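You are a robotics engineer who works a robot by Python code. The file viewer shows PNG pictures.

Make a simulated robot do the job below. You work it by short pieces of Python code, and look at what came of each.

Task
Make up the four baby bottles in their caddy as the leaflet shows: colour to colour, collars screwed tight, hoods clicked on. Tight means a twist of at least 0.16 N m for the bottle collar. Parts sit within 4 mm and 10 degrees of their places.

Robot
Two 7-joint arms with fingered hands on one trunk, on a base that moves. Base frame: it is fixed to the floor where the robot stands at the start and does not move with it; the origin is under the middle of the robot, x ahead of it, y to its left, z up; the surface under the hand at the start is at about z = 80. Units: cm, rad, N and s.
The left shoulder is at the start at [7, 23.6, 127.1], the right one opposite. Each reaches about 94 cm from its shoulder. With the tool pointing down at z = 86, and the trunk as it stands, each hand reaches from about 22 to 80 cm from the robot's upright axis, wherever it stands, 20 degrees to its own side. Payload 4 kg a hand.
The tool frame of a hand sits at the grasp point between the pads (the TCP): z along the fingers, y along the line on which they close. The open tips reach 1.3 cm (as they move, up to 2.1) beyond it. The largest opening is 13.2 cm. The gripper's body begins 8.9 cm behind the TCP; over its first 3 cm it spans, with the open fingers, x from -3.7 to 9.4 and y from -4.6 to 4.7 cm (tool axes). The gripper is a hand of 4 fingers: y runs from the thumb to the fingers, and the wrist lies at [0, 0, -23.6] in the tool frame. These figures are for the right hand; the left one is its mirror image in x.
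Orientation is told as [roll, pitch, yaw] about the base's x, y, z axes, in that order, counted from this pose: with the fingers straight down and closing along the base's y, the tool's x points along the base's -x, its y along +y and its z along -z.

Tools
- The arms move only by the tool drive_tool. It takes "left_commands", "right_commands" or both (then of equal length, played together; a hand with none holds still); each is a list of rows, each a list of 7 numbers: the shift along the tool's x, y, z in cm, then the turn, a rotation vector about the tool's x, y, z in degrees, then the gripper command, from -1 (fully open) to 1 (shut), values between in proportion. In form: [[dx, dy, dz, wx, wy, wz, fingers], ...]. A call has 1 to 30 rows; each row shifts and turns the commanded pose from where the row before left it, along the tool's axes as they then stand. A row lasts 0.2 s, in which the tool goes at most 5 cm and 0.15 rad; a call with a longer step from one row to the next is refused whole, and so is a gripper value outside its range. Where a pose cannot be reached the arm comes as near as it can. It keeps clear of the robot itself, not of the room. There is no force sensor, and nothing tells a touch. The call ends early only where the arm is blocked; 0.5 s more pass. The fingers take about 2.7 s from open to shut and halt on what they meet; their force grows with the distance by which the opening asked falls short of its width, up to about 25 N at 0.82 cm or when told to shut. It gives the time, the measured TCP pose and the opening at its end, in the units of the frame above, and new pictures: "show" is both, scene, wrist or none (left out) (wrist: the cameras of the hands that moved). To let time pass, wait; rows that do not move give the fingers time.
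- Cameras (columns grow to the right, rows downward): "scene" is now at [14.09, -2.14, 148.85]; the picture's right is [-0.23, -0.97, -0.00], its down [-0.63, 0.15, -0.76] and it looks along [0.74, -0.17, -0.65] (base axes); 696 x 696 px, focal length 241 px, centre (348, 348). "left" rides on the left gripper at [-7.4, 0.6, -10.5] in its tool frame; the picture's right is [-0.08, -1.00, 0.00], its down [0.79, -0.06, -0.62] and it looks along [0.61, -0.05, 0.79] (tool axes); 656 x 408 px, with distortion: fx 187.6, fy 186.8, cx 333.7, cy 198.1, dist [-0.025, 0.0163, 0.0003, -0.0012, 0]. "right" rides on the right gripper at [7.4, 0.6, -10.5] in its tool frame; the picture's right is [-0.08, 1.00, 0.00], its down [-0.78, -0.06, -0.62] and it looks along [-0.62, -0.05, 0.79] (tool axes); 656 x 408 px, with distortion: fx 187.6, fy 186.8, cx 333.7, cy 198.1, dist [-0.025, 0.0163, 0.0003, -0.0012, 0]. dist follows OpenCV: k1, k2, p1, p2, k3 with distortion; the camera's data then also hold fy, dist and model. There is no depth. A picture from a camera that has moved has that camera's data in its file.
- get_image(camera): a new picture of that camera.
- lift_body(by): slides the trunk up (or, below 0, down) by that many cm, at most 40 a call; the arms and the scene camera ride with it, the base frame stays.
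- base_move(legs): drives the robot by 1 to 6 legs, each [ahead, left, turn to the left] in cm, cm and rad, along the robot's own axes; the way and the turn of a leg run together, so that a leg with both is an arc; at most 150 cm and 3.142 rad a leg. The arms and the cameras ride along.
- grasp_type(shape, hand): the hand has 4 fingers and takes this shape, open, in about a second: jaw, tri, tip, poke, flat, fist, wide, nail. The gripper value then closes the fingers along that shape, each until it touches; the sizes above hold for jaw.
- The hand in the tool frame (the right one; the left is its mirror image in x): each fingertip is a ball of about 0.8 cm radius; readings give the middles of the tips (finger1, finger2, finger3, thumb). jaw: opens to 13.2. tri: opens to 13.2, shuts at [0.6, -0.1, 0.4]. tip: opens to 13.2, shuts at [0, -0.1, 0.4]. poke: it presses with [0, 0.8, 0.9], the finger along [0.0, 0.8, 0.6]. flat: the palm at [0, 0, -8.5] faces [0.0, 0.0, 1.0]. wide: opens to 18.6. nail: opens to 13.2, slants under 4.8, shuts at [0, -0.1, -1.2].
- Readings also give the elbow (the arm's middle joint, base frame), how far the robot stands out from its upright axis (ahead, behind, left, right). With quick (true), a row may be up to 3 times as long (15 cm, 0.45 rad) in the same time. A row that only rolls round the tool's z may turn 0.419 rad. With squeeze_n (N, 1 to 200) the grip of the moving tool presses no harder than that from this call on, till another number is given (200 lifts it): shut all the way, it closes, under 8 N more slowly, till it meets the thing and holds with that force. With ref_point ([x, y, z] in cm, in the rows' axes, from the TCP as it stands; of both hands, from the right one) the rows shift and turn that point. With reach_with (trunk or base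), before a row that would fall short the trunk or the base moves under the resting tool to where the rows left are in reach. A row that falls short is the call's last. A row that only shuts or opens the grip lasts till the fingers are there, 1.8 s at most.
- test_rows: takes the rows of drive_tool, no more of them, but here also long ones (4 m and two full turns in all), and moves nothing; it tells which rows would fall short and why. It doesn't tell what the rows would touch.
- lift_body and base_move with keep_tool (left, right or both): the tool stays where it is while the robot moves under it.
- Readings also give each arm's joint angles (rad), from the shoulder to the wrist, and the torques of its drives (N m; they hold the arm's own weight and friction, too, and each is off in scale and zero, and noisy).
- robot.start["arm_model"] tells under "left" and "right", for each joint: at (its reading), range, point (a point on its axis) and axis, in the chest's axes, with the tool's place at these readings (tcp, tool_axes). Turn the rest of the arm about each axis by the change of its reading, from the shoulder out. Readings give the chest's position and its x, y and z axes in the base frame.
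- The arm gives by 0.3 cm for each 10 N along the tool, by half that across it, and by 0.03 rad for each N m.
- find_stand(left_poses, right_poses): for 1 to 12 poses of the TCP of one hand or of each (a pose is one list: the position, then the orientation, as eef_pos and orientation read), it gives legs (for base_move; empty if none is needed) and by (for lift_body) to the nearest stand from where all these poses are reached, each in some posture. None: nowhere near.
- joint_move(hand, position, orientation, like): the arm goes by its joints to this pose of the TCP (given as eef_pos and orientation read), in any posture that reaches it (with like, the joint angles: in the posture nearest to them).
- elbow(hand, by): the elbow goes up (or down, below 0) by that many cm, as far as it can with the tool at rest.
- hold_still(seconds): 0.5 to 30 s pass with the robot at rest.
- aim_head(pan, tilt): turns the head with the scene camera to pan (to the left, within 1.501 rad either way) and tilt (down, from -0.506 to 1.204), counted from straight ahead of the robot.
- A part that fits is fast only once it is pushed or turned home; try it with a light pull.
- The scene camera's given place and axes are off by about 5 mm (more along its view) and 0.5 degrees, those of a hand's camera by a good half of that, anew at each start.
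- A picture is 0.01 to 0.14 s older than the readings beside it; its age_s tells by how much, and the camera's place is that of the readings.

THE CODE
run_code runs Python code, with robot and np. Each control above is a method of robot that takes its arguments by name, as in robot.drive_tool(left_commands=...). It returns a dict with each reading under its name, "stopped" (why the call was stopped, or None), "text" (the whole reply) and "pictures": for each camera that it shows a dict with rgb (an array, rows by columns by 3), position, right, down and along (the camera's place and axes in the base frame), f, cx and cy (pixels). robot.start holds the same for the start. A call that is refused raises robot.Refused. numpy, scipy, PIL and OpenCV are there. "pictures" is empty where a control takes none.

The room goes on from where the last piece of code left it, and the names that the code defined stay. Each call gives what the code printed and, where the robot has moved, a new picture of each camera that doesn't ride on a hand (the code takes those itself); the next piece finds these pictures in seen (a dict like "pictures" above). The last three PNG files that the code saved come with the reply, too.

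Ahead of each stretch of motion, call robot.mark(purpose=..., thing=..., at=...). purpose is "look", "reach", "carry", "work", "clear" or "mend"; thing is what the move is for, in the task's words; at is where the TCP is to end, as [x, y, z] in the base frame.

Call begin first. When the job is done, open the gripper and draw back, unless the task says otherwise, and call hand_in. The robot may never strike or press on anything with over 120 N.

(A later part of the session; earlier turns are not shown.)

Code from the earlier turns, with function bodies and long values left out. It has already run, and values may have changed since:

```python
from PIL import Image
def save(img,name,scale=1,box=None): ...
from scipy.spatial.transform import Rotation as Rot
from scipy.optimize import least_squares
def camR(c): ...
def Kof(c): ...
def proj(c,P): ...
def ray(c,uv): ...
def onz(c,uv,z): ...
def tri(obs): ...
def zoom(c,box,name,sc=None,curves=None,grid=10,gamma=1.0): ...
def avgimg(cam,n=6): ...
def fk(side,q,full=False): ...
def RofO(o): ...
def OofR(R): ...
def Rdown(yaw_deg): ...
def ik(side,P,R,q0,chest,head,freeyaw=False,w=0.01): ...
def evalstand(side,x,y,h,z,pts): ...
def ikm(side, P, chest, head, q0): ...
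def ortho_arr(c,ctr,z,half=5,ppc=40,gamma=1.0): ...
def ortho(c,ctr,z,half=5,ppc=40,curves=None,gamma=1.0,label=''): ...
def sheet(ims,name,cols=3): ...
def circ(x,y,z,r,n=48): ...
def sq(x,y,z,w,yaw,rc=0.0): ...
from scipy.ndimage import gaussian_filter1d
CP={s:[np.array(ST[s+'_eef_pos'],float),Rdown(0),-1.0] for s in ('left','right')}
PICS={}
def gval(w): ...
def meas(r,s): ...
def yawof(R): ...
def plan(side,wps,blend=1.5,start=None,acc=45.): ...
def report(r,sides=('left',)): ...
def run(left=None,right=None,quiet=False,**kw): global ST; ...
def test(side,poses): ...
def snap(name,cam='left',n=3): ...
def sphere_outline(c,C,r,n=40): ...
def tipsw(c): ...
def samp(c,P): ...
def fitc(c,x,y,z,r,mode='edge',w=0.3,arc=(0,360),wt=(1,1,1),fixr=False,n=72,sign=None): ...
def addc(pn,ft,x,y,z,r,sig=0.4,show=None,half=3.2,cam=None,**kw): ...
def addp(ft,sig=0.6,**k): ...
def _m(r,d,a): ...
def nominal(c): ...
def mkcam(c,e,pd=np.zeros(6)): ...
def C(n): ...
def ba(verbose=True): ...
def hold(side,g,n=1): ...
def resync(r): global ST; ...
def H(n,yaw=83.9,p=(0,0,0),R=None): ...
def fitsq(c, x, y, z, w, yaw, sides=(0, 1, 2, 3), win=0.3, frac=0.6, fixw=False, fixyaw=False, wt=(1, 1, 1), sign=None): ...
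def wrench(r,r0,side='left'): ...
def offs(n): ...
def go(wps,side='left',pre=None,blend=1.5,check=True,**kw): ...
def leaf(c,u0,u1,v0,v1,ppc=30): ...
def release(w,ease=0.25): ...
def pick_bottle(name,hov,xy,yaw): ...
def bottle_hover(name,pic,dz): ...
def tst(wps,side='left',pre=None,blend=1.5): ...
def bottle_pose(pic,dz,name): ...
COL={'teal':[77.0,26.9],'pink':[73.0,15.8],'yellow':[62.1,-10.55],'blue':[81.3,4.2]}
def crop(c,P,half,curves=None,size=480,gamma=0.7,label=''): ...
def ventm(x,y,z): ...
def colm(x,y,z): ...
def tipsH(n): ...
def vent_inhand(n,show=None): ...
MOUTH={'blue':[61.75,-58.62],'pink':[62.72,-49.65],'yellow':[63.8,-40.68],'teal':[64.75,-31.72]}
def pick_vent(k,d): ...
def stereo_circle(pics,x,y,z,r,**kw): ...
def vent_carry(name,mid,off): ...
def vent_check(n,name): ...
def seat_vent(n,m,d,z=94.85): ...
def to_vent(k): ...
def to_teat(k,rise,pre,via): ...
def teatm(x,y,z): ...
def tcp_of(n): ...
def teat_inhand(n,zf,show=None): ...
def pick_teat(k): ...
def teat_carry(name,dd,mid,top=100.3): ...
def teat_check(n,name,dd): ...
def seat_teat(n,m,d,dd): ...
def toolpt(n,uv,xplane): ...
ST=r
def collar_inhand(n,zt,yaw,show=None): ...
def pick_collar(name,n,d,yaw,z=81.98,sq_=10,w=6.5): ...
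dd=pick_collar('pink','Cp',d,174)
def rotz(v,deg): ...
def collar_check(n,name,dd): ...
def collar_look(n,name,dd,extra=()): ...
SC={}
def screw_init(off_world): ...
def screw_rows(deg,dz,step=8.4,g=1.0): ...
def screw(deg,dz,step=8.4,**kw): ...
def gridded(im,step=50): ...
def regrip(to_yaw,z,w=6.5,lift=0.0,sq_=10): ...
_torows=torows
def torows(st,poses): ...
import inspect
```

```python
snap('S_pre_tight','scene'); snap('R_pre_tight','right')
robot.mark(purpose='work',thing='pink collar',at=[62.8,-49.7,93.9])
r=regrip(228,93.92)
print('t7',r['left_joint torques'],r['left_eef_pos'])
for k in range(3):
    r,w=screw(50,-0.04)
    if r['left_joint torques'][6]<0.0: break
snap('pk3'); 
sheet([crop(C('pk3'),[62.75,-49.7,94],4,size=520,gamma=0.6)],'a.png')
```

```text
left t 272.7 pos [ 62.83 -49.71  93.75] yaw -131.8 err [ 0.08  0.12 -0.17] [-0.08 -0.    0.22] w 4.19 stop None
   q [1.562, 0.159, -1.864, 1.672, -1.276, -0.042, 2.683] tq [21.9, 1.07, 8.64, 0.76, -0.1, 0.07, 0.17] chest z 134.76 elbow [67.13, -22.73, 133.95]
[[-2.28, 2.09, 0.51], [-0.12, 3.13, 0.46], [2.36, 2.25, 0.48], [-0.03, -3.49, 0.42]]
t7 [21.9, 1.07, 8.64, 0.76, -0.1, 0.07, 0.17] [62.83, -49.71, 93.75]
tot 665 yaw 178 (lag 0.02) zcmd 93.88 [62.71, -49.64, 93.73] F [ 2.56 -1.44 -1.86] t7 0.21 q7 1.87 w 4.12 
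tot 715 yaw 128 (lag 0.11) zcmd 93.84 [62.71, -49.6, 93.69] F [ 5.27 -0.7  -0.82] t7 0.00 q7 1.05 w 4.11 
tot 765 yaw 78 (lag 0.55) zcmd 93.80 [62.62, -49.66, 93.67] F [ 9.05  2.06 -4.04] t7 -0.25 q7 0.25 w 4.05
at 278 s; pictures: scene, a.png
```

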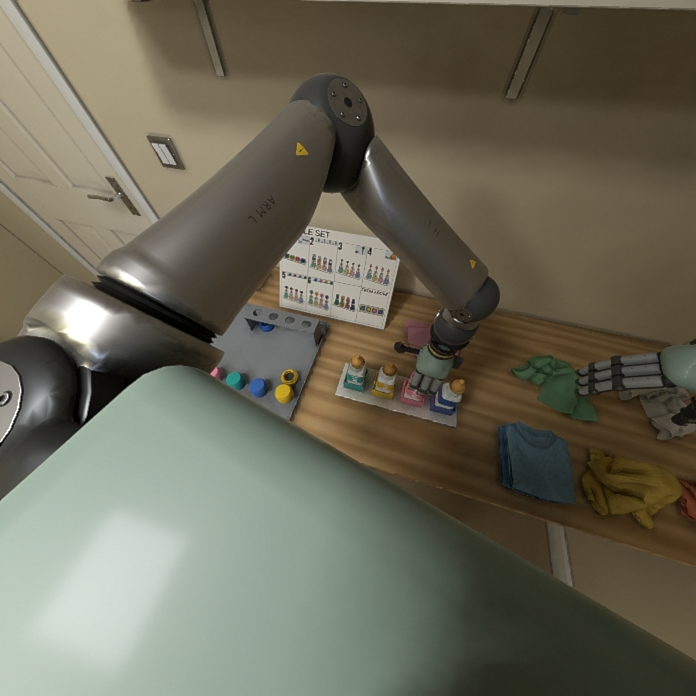

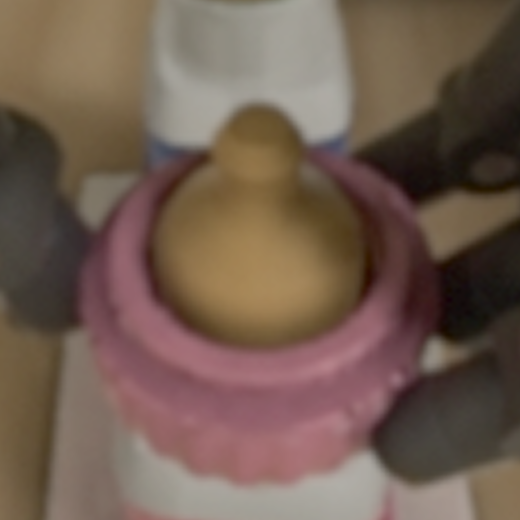

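```python
snap('S_post_tight','scene'); snap('R_post_tight','right')
print(ST['left_fingertips'], ST['left_joint torques'])
ims=[]
for n in ['S_pre_tight','S_post_tight']:
    c=C(n)
    pl=np.array([[59.26,-26.02,80.9],[71.16,-27.32,80.9],[67.08,-64.2,80.9],[55.18,-62.9,80.9],[59.26,-26.02,80.9]])
    ims.append(ortho(c,(63,-45),80.9,22,14,curves=[pl],gamma=0.7,label=n))
for n in ['R_pre_tight','R_post_tight']:
    c=C(n); ims.append(ortho(c,(61,-58),80.9,11,28,curves=[pl],gamma=0.7,label=n))
sheet(ims,'a.png',2)
Image.fromarray(PICS['pk3']['rgb'].astype(np.uint8)).resize((1312,816)).save('b.png')
```

```text
[[-2.32, 2.34, 0.61], [-0.12, 3.13, 0.46], [2.36, 1.87, 0.46], [0.02, -3.42, 0.23]] [21.89, 4.36, 5.33, -1.6, -1.06, -0.21, -0.25]
at 278 s; pictures: a.png, b.png
```

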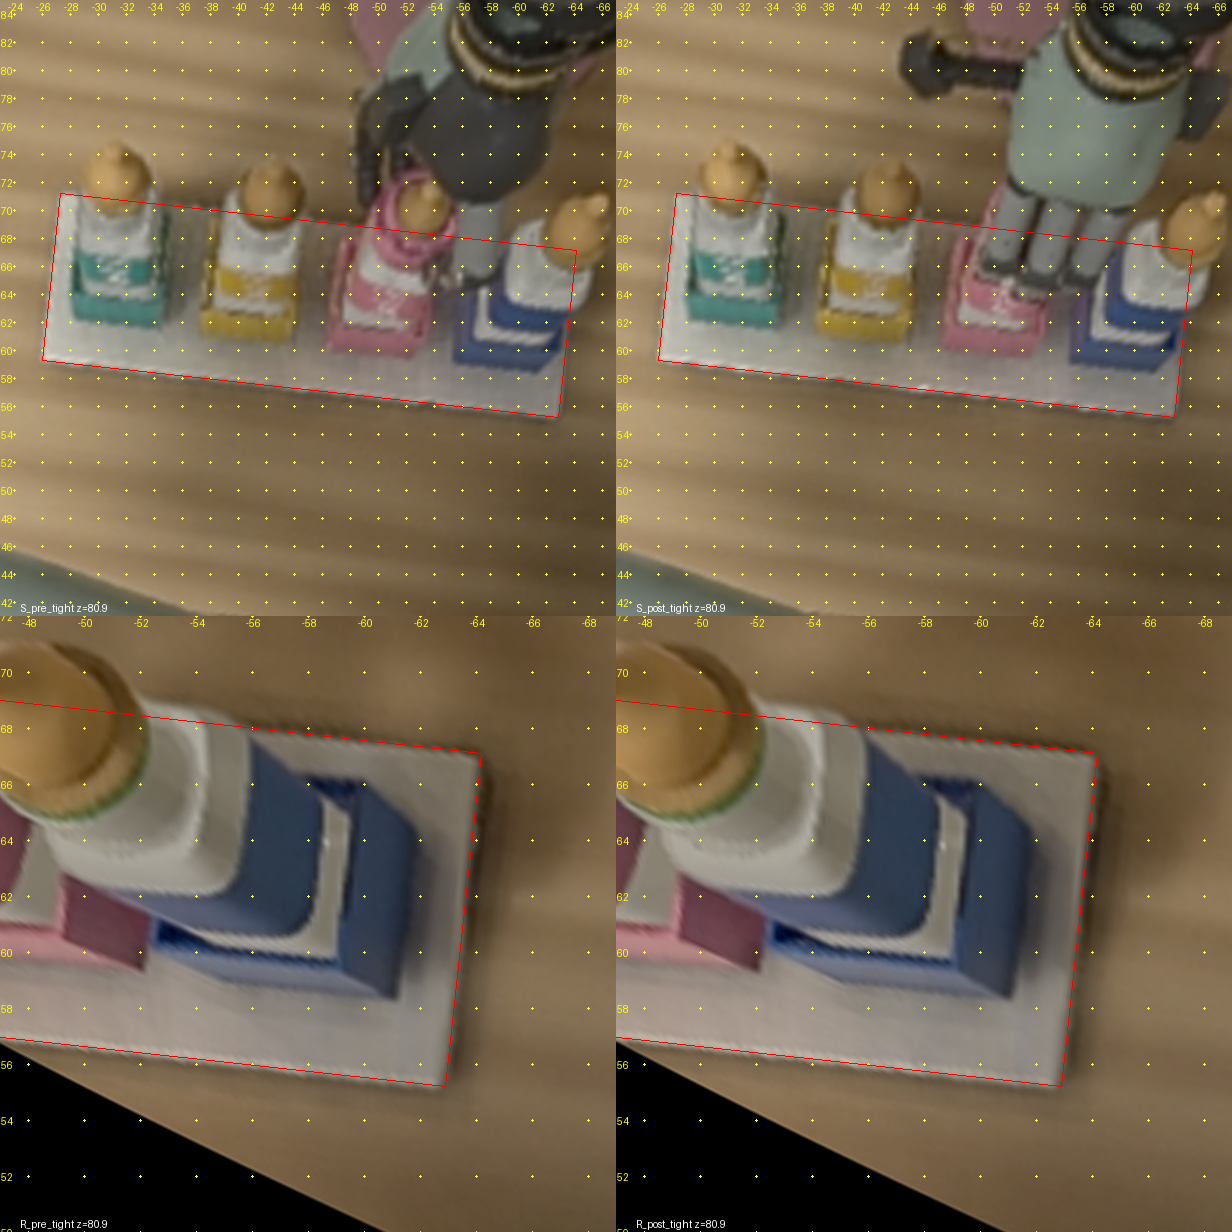

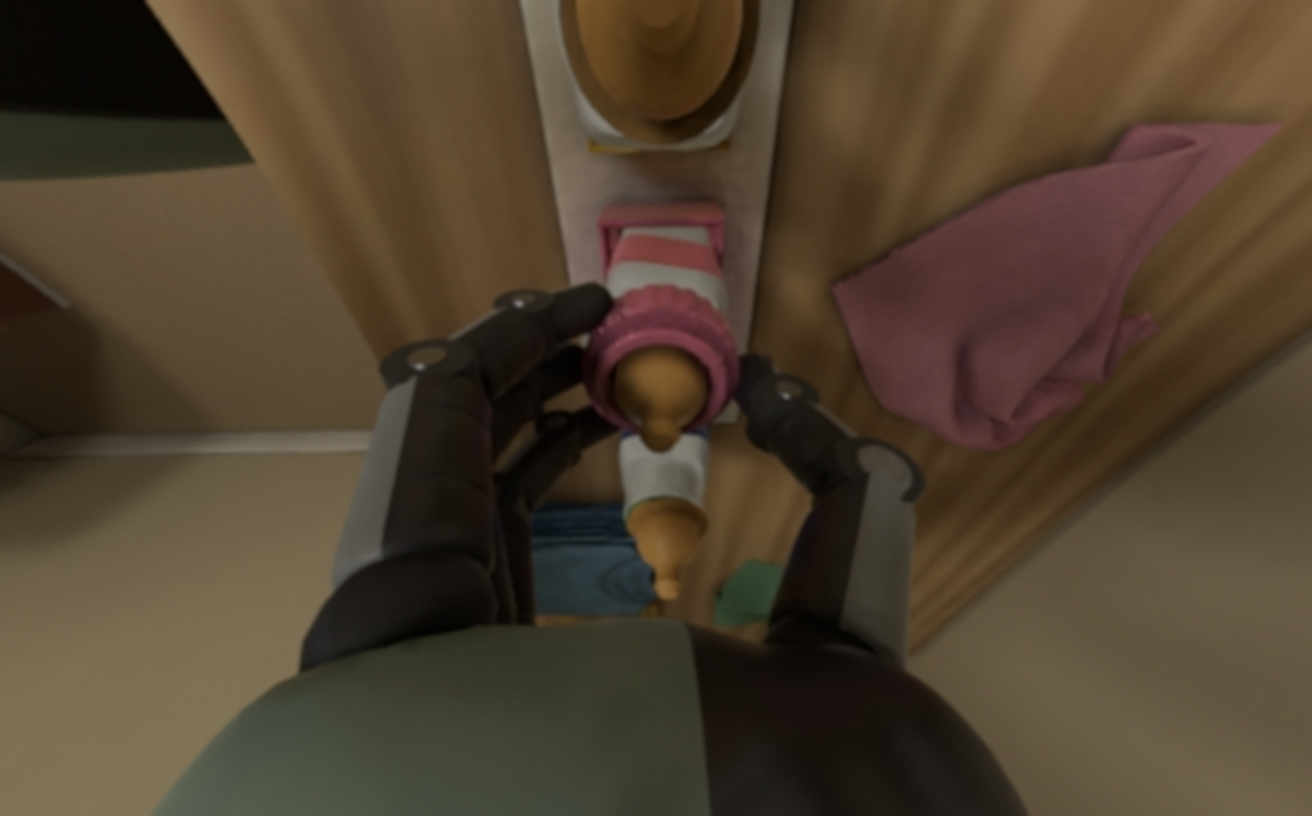

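```python
def bandyaw(n,name,side=1,show=None,z=87.0):
    """direction of the coloured band's edges on the face of the bottle that looks along caddy side (1:+y, 3:-y, 2:-x, 0:+x)"""
    c=C(n); m=np.array(MOUTH[name]); a=np.radians(-6.1+90*side); nv=np.array([np.cos(a),np.sin(a)]); tv=np.array([-nv[1],nv[0]])
    ctr=m+nv*2.35
    u=np.linspace(-1.3,1.3,27); v=np.linspace(-2.0,2.0,161)
    P2=ctr+u[:,None,None]*tv+v[None,:,None]*nv
    I=samp(c,np.concatenate([P2,np.full(P2.shape[:2]+(1,),z)],2))
    G=np.linalg.norm(gaussian_filter1d(I,2.0,axis=1,order=1,mode='nearest'),axis=2)
    best=[]
    for ang in np.arange(-20,20.1,0.25):
        s=np.tan(np.radians(ang)); acc=np.zeros(len(v))
        for i,uu in enumerate(u): acc+=np.interp(v-s*uu,v,G[i],left=0,right=0)
        best.append(acc)
    best=np.array(best); prof=best.max(0); out=[]
    from scipy.signal import find_peaks
    pk,_=find_peaks(prof,distance=8,prominence=prof.max()*0.15)
    for k in pk: out.append((round(v[k],2),-20+0.25*best[:,k].argmax(),round(prof[k]/len(u),2)))
    print(n,name,'edges (offset, yaw rel caddy, strength):',out)
    if show is not None: show.append(ortho(c,ctr,z,4,60,curves=[np.array([np.r_[ctr-tv*3,z],np.r_[ctr+tv*3,z]])],gamma=0.6,label=n))
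    return out
sh=[]; bandyaw('pk3','pink',1,sh); sheet(sh,'a.png')
```

```text
pk3 pink edges (offset, yaw rel caddy, strength): [(np.float64(-1.68), np.float64(-2.0), np.float64(1.79)), (np.float64(-0.62), np.float64(-8.75), np.float64(2.14)), (np.float64(0.6), np.float64(-7.0), np.float64(1.89)), (np.float64(1.03), np.float64(0.0), np.float64(2.43))]
at 278 s; pictures: a.png
```

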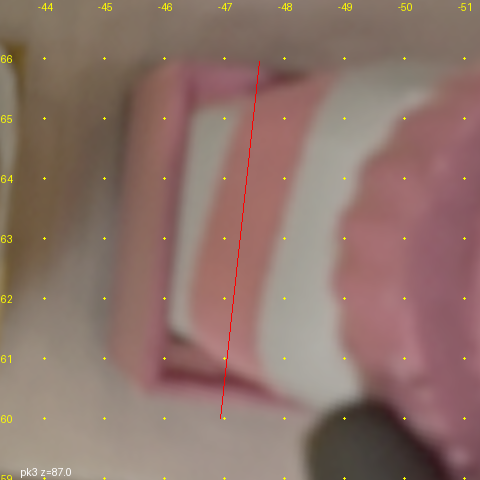

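```python
robot.mark(purpose='work',thing='pink collar',at=[62.7,-49.7,93.8])
r,w=screw(-12,0.05,step=4.0)
print(r['left_fingertips'])
snap('pk4'); sh=[]; bandyaw('pk4','pink',1,sh); sheet(sh,'a.png')
```

```text
tot 753 yaw 90 (lag -0.16) zcmd 93.85 [62.68, -49.54, 93.71] F [ 6.21 -2.61 -3.53] t7 0.18 q7 0.43 w 4.05 
[[-2.29, 2.29, 0.47], [-0.12, 3.13, 0.46], [2.25, 1.93, 0.5], [0.01, -3.41, 0.42]]
pk4 pink edges (offset, yaw rel caddy, strength): [(np.float64(-1.62), np.float64(7.75), np.float64(1.77)), (np.float64(-0.6), np.float64(0.0), np.float64(2.13)), (np.float64(0.6), np.float64(0.0), np.float64(1.91)), (np.float64(0.95), np.float64(0.0), np.float64(2.41)), (np.float64(1.93), np.float64(0.0), np.float64(1.0))]
at 279 s; pictures: scene, a.png
```

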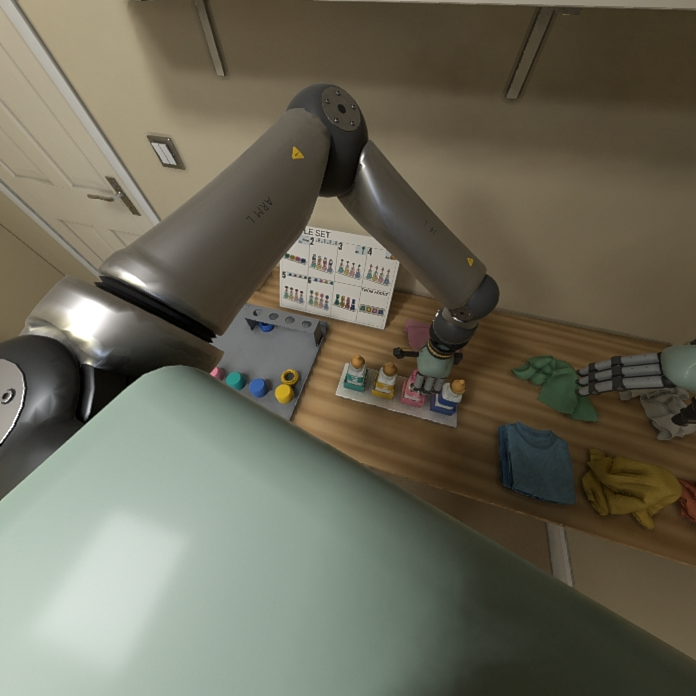

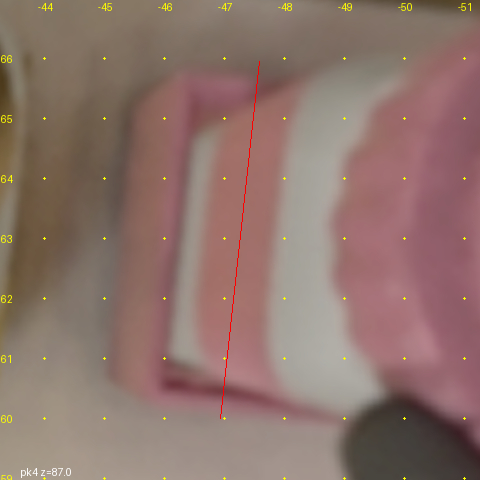

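```python
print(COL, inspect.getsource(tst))
p0=CP['left'][0].copy()
tc=np.array(COL['teal'][:2])
wps=[dict(p=[p0[0],p0[1],100.3],v=14),dict(p=[67,-27,101.5],yaw=110,v=28),dict(p=[70,-10,99],yaw=130,v=28),dict(p=[tc[0]-1.5,tc[1]-5,92],yaw=168,v=28),dict(p=[tc[0],tc[1],86.5],yaw=174,v=14)]
print(tst(wps))
sheet([ortho(C('S_post_tight'),(72,10),81.5,24,16,gamma=0.7)],'a.png')
print([k for k in PICS])
```

```text
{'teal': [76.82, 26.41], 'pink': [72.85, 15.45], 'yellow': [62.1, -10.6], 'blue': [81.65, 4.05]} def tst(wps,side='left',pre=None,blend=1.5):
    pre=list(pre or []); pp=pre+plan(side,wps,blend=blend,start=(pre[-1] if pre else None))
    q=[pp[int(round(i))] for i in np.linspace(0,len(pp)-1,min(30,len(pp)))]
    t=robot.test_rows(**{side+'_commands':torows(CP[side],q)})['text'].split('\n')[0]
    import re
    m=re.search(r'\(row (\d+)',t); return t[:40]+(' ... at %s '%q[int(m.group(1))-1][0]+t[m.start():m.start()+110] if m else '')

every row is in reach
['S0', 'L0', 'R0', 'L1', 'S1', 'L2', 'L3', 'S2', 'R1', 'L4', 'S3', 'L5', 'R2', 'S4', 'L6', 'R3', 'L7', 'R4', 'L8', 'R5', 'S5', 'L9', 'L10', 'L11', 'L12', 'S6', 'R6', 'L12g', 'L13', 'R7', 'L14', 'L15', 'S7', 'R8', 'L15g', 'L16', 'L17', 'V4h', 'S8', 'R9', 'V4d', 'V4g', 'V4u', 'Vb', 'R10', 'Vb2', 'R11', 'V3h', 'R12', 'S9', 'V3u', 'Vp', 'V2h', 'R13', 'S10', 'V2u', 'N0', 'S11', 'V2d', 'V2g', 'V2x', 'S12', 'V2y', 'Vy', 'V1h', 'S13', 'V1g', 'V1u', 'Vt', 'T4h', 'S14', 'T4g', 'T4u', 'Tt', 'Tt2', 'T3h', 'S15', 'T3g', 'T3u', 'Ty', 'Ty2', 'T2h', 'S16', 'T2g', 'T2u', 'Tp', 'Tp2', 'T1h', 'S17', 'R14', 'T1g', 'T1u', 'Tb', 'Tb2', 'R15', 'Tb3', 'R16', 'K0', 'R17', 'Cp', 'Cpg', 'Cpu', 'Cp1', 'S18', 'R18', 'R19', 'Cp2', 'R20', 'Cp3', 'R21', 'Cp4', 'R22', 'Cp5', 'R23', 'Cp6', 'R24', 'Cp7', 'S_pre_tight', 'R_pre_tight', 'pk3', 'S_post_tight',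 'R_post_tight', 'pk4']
at 279 s; pictures: scene, a.png
```

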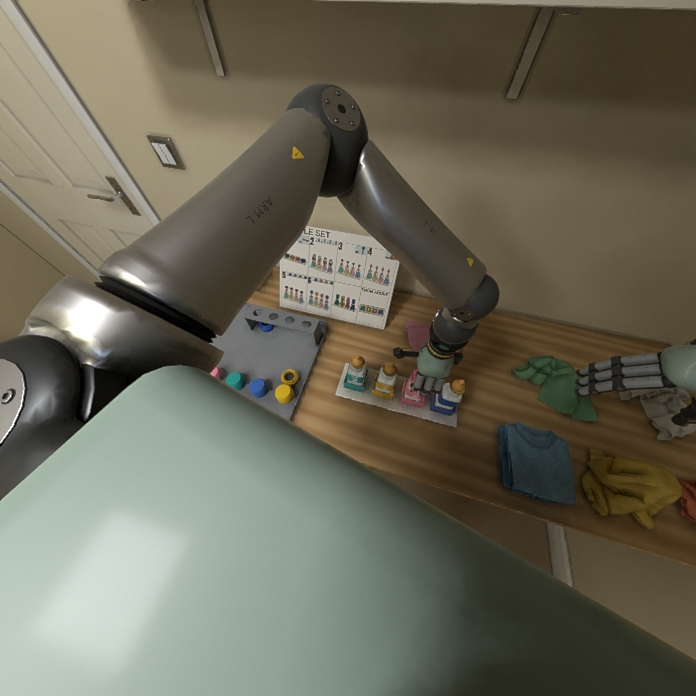

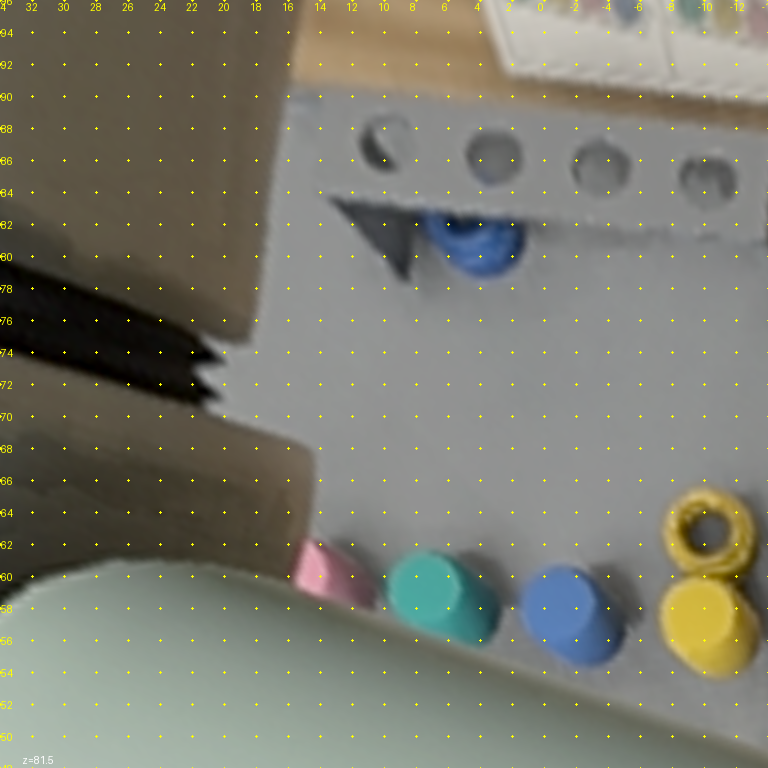

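```python
robot.mark(purpose='clear',thing='pink collar',at=[p0[0],p0[1],100.3])
r=run(left=release(6.5,0.05),quiet=True); print(r['left_fingertips'])
robot.mark(purpose='reach',thing='teal collar',at=[tc[0],tc[1],82.1])
r=go(wps)
snap('Ct'); sh=[]
d=addc('Ct',None,tc[0],tc[1],82.89,1.68,cam=C('Ct'),sign=(1,0,0),w=0.6,show=sh,half=4.5)
print(offs('Ct'))
snap('R25','right'); 
sh.append(crop(C('R25'),[62.7,-49.6,94],5,size=400)); sheet(sh,'a.png')
Image.fromarray(PICS['Ct']['rgb'].astype(np.uint8)).resize((1312,816)).save('b.png')
```

```text
[[-2.23, 3.93, 0.57], [0.03, 4.1, 0.53], [2.31, 3.98, 0.52], [-0.01, -4.31, 0.45]]
left t 286.3 pos [76.95 26.5  86.07] yaw -186.1 err [ 0.13  0.09 -0.43] [-0.43  0.33 -0.11] w 6.55 stop None
   q [1.349, 1.333, -2.103, 0.857, -0.929, 0.426, -0.096] tq [12.53, 6.6, 5.47, -3.72, -0.14, -0.17, 0.16] chest z 135.16 elbow [53.74, 14.23, 131.23]
Ct None [76.96 26.31 82.89  1.71] 0.015
[ 0.06  0.09 -0.39]
at 286 s; pictures: scene, a.png, b.png
```

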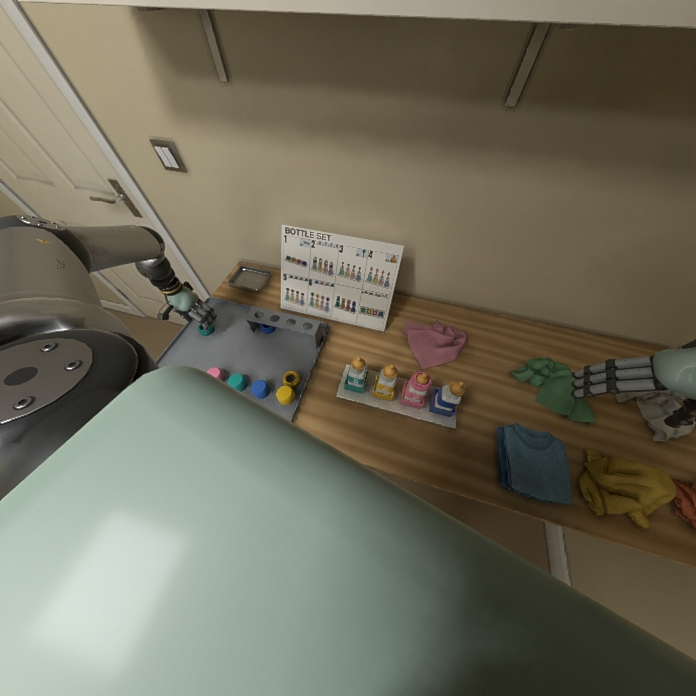

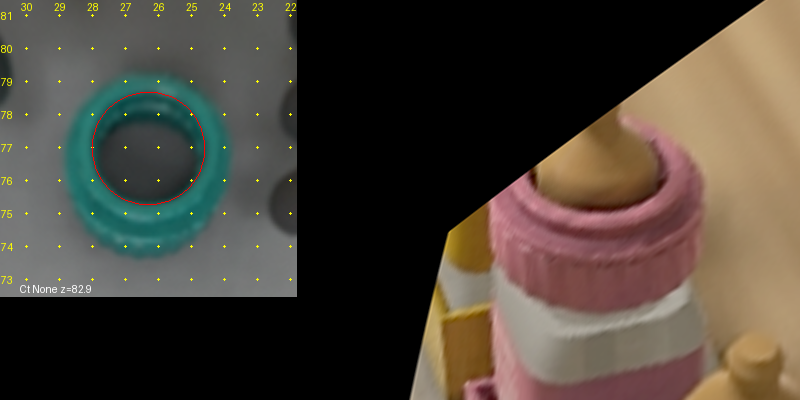

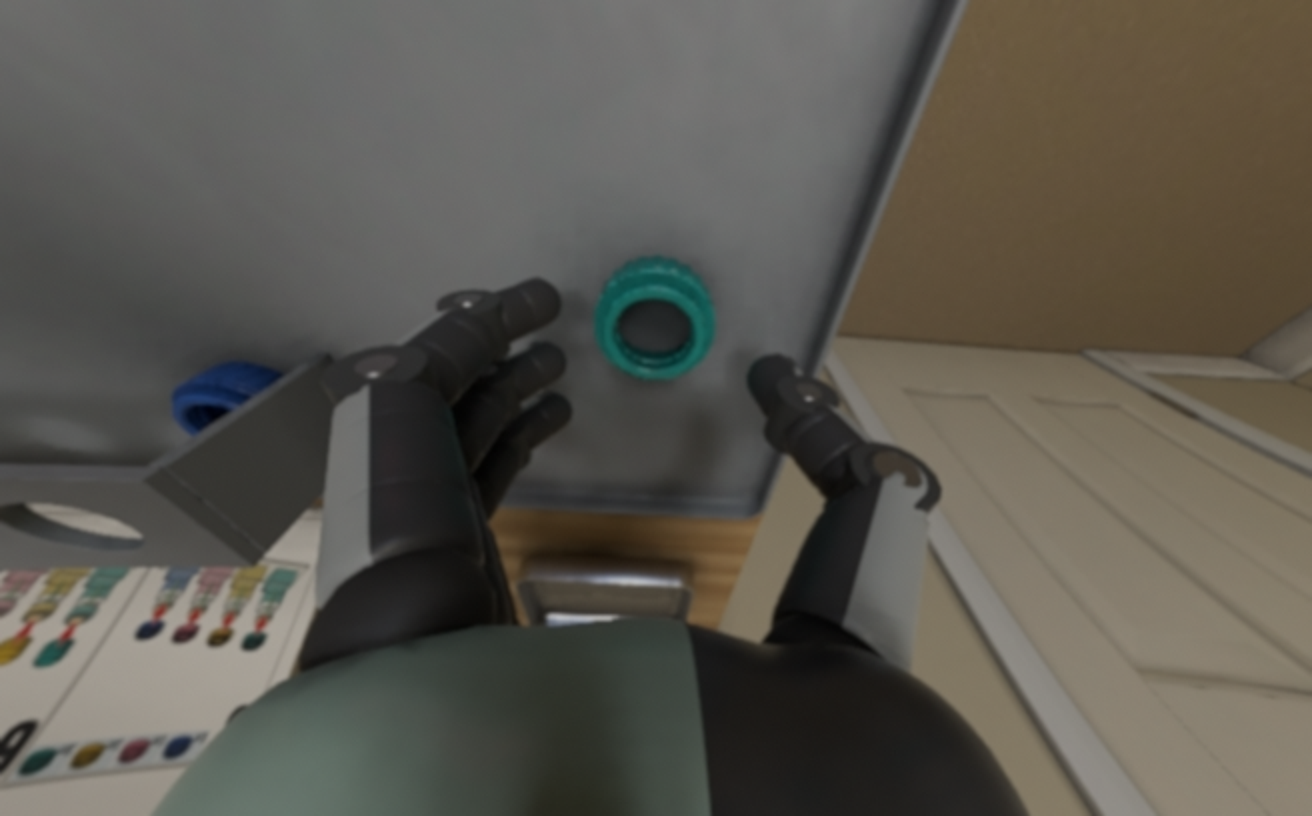

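```python
dt=pick_collar('teal','Ct',d,174,z=82.05)
print(dd, ST['left_eef_pos'])
```

```text
grasp [76.91 26.22 82.37]
left t 289.2 pos [76.88 26.33 82.02] yaw -186.1 err [-0.03  0.11 -0.35] [-0.43  0.33 -0.11] w 4.24 stop None
   q [1.185, 1.25, -2.087, 0.77, -0.794, 0.496, -0.017] tq [12.16, 8.94, 4.26, -4.35, 0.04, -0.01, 0.2] chest z 135.16 elbow [55.33, 12.8, 128.44]
[[-2.33, 2.19, 0.58], [0.06, 3.09, 0.53], [2.33, 2.25, 0.48], [-0.02, -3.64, 0.45]] [-1.19  3.57 -1.97 -0.97 -0.55  0.04]
collar in hand [0.11 0.21 0.83 1.73] 0.012777607353228193
left t 290.5 pos [76.76 26.23 85.37] yaw -186.1 err [-0.15  0.01 -0.5 ] [-0.43  0.33 -0.11] w 4.11 stop None
   q [1.311, 1.325, -2.077, 0.855, -0.913, 0.422, -0.084] tq [11.88, 6.72, 4.99, -3.99, -0.16, -0.05, 0.16] chest z 135.16 elbow [54.01, 14.08, 130.7]
[[-2.39, 2.11, 0.66], [0.06, 3.09, 0.53], [2.33, 2.25, 0.48], [0.0, -3.42, 0.33]]
collar in hand [0.09 0.14 0.83 1.75] 0.014316176459029606
[0.06 0.08 0.67 1.72] [76.76, 26.23, 85.37]
at 290 s; pictures: scene, a.png
```

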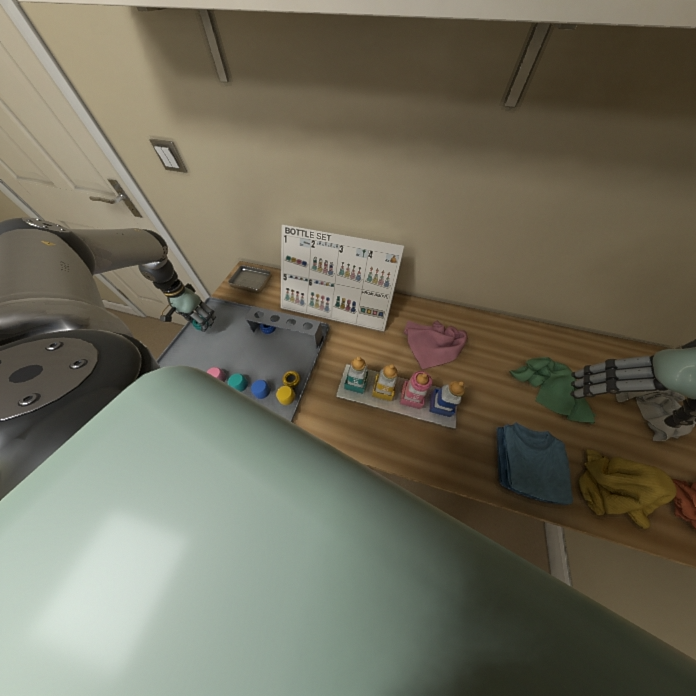

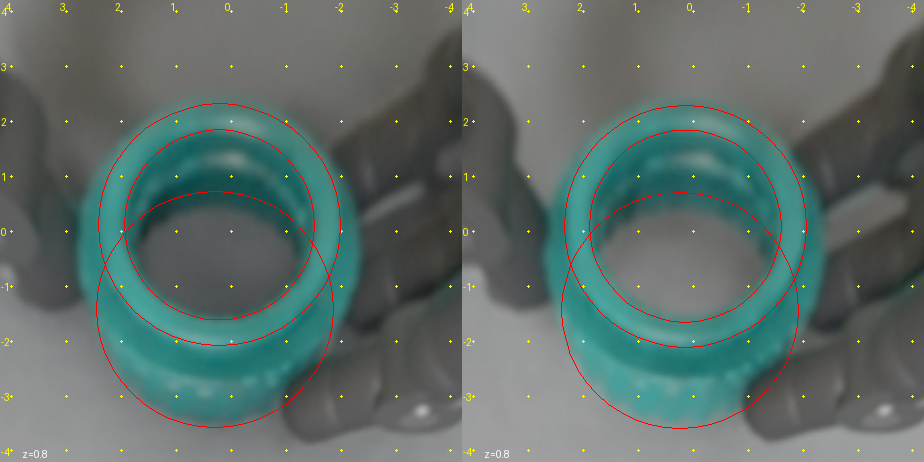

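```python
print([ (j['range']) for j in robot.start['arm_model']['left']['joints']] if 'joints' in robot.start['arm_model']['left'] else robot.start['arm_model']['left'].keys())
Y0=240
ow=rotz(dt[:2],Y0-174); tg=np.array(MOUTH['teal'])-ow-np.array([0.0,0.1])
wps=[dict(p=[75,20,92.5],yaw=180,v=24),dict(p=[70.5,-10,99.3],yaw=212,v=28),dict(p=[66,-26.5,101.4],yaw=234,v=22),dict(p=[tg[0],tg[1],101.0],yaw=Y0,v=12),dict(p=[tg[0],tg[1],99.4],v=6)]
print(tst(wps,blend=0.8))
robot.mark(purpose='carry',thing='teal collar',at=[tg[0],tg[1],94.3])
r=go(wps,blend=0.8)
f,d=collar_check('Ct1','teal',dt)
```

```text
dict_keys(['at', 'range', 'point', 'axis', 'slides', 'tcp', 'tool_axes'])
every row is in reach
left t 295.3 pos [ 64.82 -32.12  99.27] yaw -120.3 err [-0.02 -0.08 -0.13] [-0.49 -0.05 -0.26] w 4.05 stop None
   q [1.773, 0.668, -1.979, 2.143, -1.243, -0.019, 2.817] tq [19.09, 0.84, 7.97, -0.05, 0.08, -0.17, 0.09] chest z 135.09 elbow [67.13, -5.17, 139.69]
tcp [ 64.74 -32.12  99.25] offs [-0.1  -0.08 -0.15]
flange [ 64.83 -32.04  93.75   2.02] 0.026056017702158818 collar [ 64.55 -31.94 100.08   1.81] 0.026784754534968203 diff [ 0.27 -0.1 ]
at 295 s; pictures: scene, a.png
```

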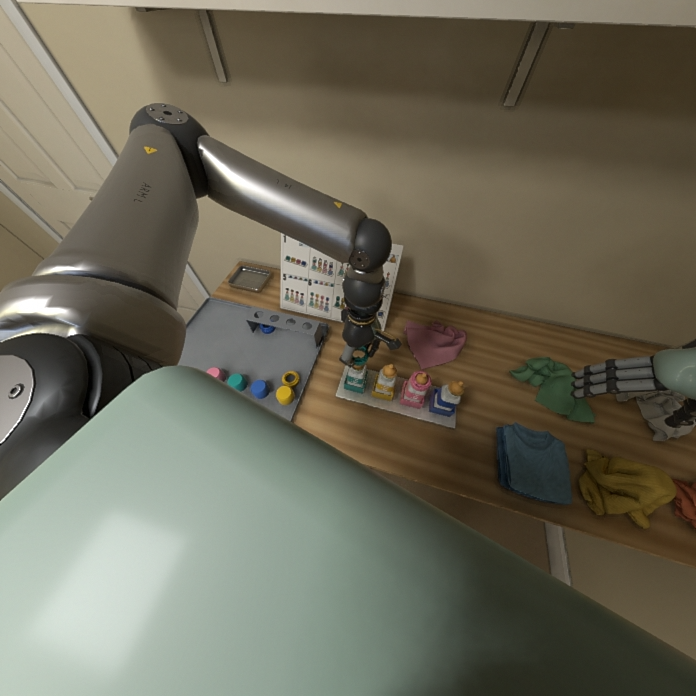

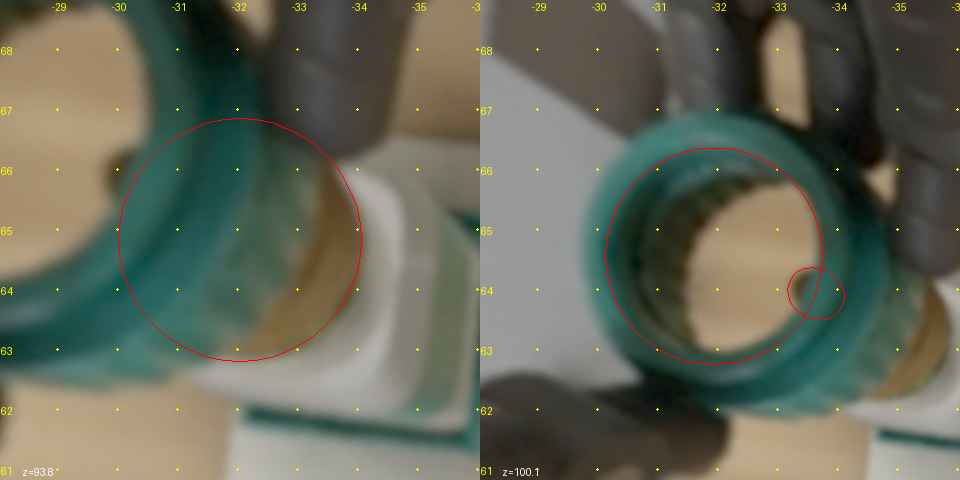

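```python
print(ST['left_fingertips'], robot.start['arm_model']['left']['range'])
sh=[]
for n in ['Ctg','Ctu','Ct1','Cpu','Cp1']:
    h=H(n,180); zt=0.83 if n.startswith('Ct') else 0.67
    cv=[circ(0.08,0.15,zt,1.69),circ(0.08,0.15,zt,2.2),circ(0.08,0.15,zt-2.48,2.68)]
    sh.append(ortho(h,(0,0),zt,4.2,50,curves=cv,gamma=0.6,label=n))
sheet(sh,'a.png')
```

```text
[[-2.31, 2.11, 0.48], [-0.03, 3.04, 0.49], [2.33, 2.25, 0.48], [0.0, -3.42, 0.33]] [[-1.15192, 2.96706], [-0.40143, 2.56563], [-2.56563, 2.56563], [0.03491, 2.51327], [-1.46608, 1.46608], [-2.00713, 2.00713], [-3.00197, 3.00197]]
at 295 s; pictures: a.png
```

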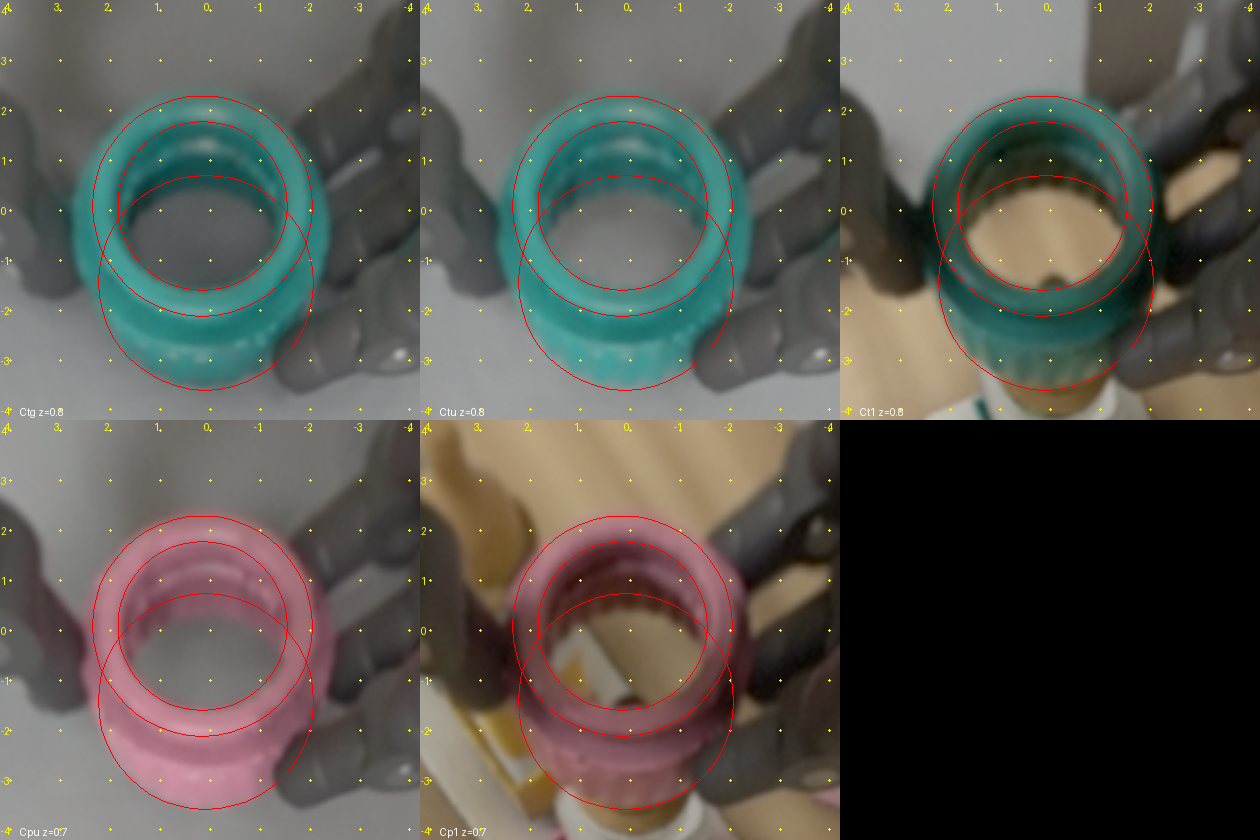

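```python
dt=np.array([*rotz([0.08,0.15],-6),0.83,1.69])
p=CP['left'][0].copy(); tg=p[:2]+[0.2,-0.08]
r=go([dict(p=[tg[0],tg[1],98.3],v=5),dict(p=[tg[0],tg[1],95.9],v=5)],blend=0.2)
collar_look('Ct2','teal',dt)
sh=[]
for n in ['Ct2','Cp2']:
    h=H(n,180); zt=0.83 if n.startswith('Ct') else 0.67; t=tcp_of(n); print(n,t)
    cv=[circ(0.08,0.15,zt,1.69),circ(0.08,0.15,zt,2.2),sphere_outline(h,np.array([0.08,0.15,96.9-t[2]]),0.55),circ(0.08,0.15,91.2-t[2],2.02)]
    sh.append(ortho(h,(-0.5,0),zt,4.5,60,curves=cv,gamma=0.6,label=n))
sheet(sh,'b.png')
```

```text
left t 296.5 pos [ 65.06 -32.01  95.79] yaw -120.3 err [ 0.02  0.11 -0.11] [-0.43  0.05 -0.26] w 4.05 stop None
   q [1.698, 0.653, -2.007, 2.093, -1.201, -0.091, 2.779] tq [19.94, 0.8, 7.91, 0.49, 0.09, -0.24, 0.19] chest z 135.09 elbow [67.21, -5.55, 137.63]
tcp [ 64.95 -32.11  95.85] collar rim [ 64.87 -31.89  96.68   2.24] 0.033927468687426465
Ct2 [ 64.95 -32.11  95.85]
Cp2 [ 62.99 -49.75  96.09]
at 297 s; pictures: scene, a.png, b.png
```

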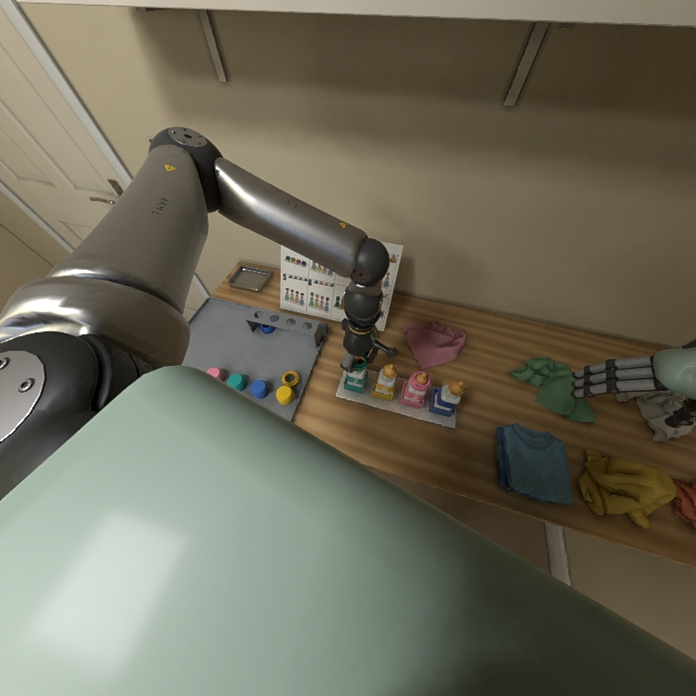

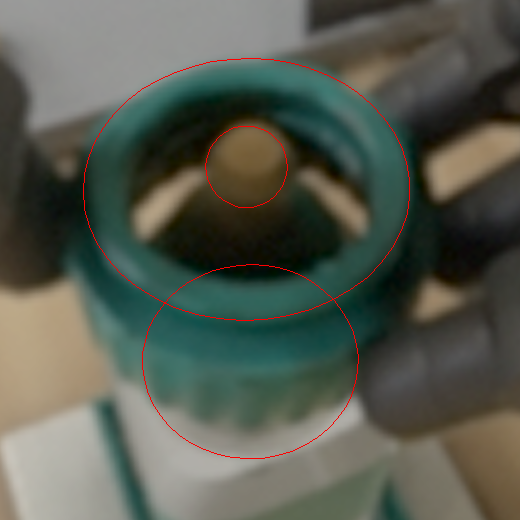

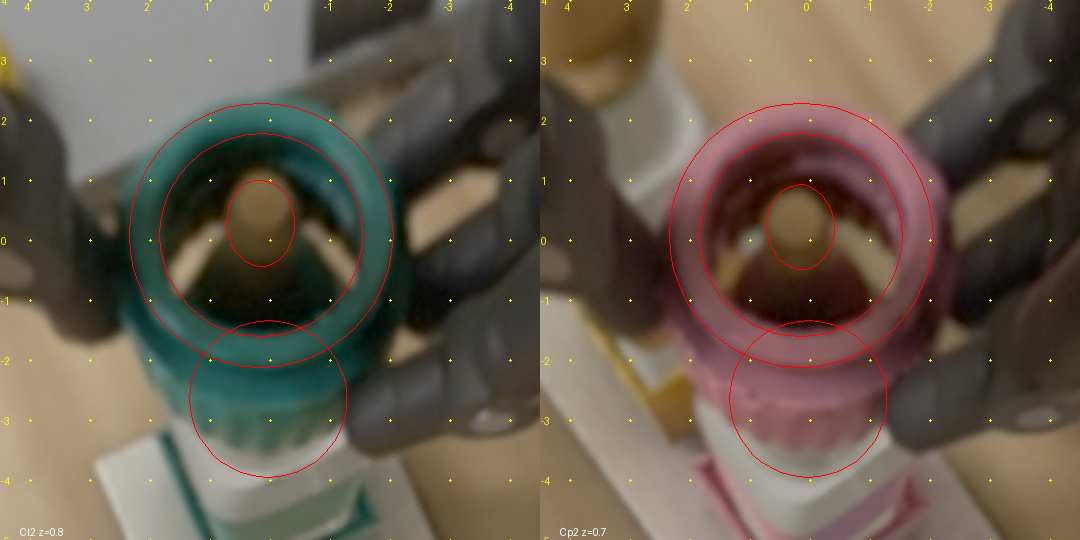

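```python
r0=ST; p=CP['left'][0].copy(); tg=p[:2]+[0.05,0.08]
r=go([dict(p=[tg[0],tg[1],95.4],v=3),dict(p=[tg[0],tg[1],94.3],v=2.5)],blend=0)
print(wrench(r,r0), r['left_fingertips'])
SCref=r0
snap('Ct3'); sh=[]
for n in ['Ct3','Cp3']:
    h=H(n,180); zt=0.83 if n.startswith('Ct') else 0.67; t=tcp_of(n); print(n,t)
    cv=[circ(0.08,0.15,zt,1.69),circ(0.08,0.15,zt,2.2),sphere_outline(h,np.array([0.08,0.15,96.9-t[2]]),0.55)]
    sh.append(ortho(h,(-0.5,0),zt,4.5,60,curves=cv,gamma=0.6,label=n))
sheet(sh,'b.png')
```

```text
left t 297.7 pos [ 65.12 -32.04  94.57] yaw -120.1 err [ 0.03 -0.    0.27] [-0.57  0.27 -0.15] w 4.05 stop None
   q [1.67, 0.654, -2.016, 2.07, -1.183, -0.11, 2.751] tq [15.6, 1.17, 6.33, -0.16, 0.33, -0.54, 0.17] chest z 135.13 elbow [67.42, -5.48, 136.7]
[  1.    -0.98 -10.11  -0.05  -0.01  -0.02] [[-2.3, 2.05, 0.47], [-0.03, 3.04, 0.49], [2.34, 2.23, 0.57], [-0.04, -3.4, 0.32]]
Ct3 [ 65.03 -32.04  94.58]
Cp3 [ 62.75 -49.71  94.55]
at 298 s; pictures: scene, b.png
```

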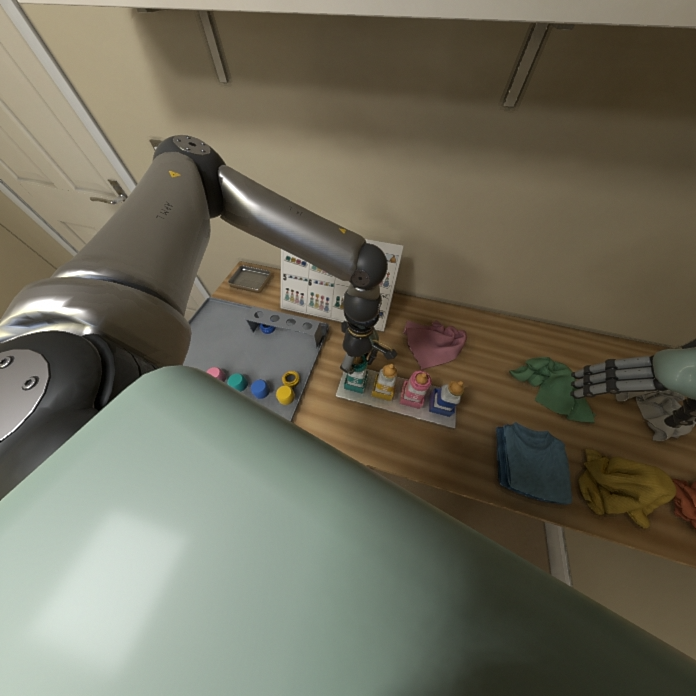

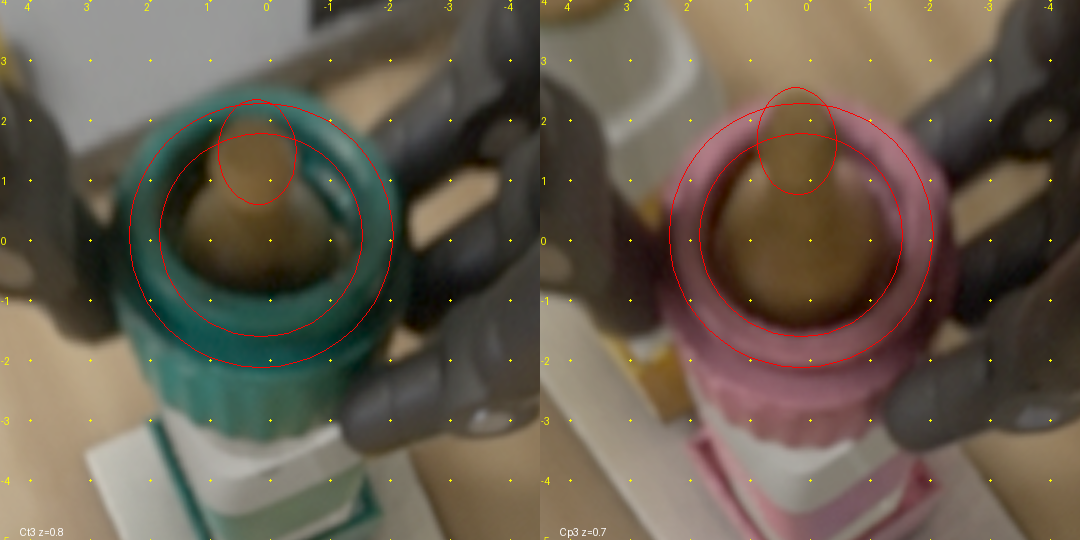

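```python
def collar_pts(par,r,dz,a0=0,a1=360,n=60):
    x,y,z,tx,ty=par; a=np.radians(np.linspace(a0,a1,n))
    Rm=Rot.from_rotvec(np.radians([tx,ty,0])).as_matrix()
    return np.stack([r*np.cos(a),r*np.sin(a),np.full(n,dz)],1)@Rm.T+[x,y,z]
def collar_photo(nref,parref,n,par0):
    h0=H(nref,180); h1=H(n,180)
    def surf(par):
        P=[collar_pts(par,r,0,0,355,72) for r in np.linspace(1.72,2.2,5)]
        P+=[collar_pts(par,2.2,dz,120,240,30) for dz in (-0.15,-0.3,-0.45,-0.6)]
        P+=[collar_pts(par,r,-0.69,120,215,30) for r in (2.35,2.5,2.62)]
        P+=[collar_pts(par,2.68,dz,135,205,40) for dz in np.linspace(-0.8,-2.6,10)]
        P+=[collar_pts(par,1.6,0,100,260,30),collar_pts(par,2.3,0,-60,60,30)]
        return np.concatenate(P)
    I0=samp(h0,surf(parref)[None])[0]
    def f(p):
        I=samp(h1,surf(p)[None])[0]; return ((I-I0)*[0.5,1,0.5]).ravel()
    s=least_squares(f,par0,loss='soft_l1',f_scale=2.0,diff_step=None,x_scale=[.1,.1,.1,2,2],jac=lambda p:np.stack([(f(p+e)-f(p-e))/(2*e.sum()) for e in np.diag([.03,.03,.03,.6,.6])],1))
    return s.x
def collar_show(n,par,extra=()):
    h=H(n,180)
    cv=[collar_pts(par,1.69,0),collar_pts(par,2.2,0),collar_pts(par,2.68,-0.69,80,280),collar_pts(par,2.68,-2.48,110,250)]+list(extra)
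    return crop(h,[0,0,0],4.2,cv,size=560,gamma=0.6,label=n)
par0=np.array([0.08,0.15,0.83,0,0])
par=collar_photo('Ct2',par0,'Ct3',np.array([0.3,0.15,1.25,0,10.])); print(par)
t=tcp_of('Ct3')
print('near/far inner bottom edge', collar_pts(par,2.2,-2.48,180,360,2)+[0,0,t[2]])
sheet([collar_show('Ct2',par0),collar_show('Ct3',par),crop(H('Ct3',180),[0,0,0],4.2,size=560,gamma=0.6)],'a.png')
```

```text
[0.26 0.14 1.08 2.77 7.67]
near/far inner bottom edge [[-2.25  0.25 93.5 ]
 [ 2.11  0.27 92.91]]
at 298 s; pictures: a.png
```

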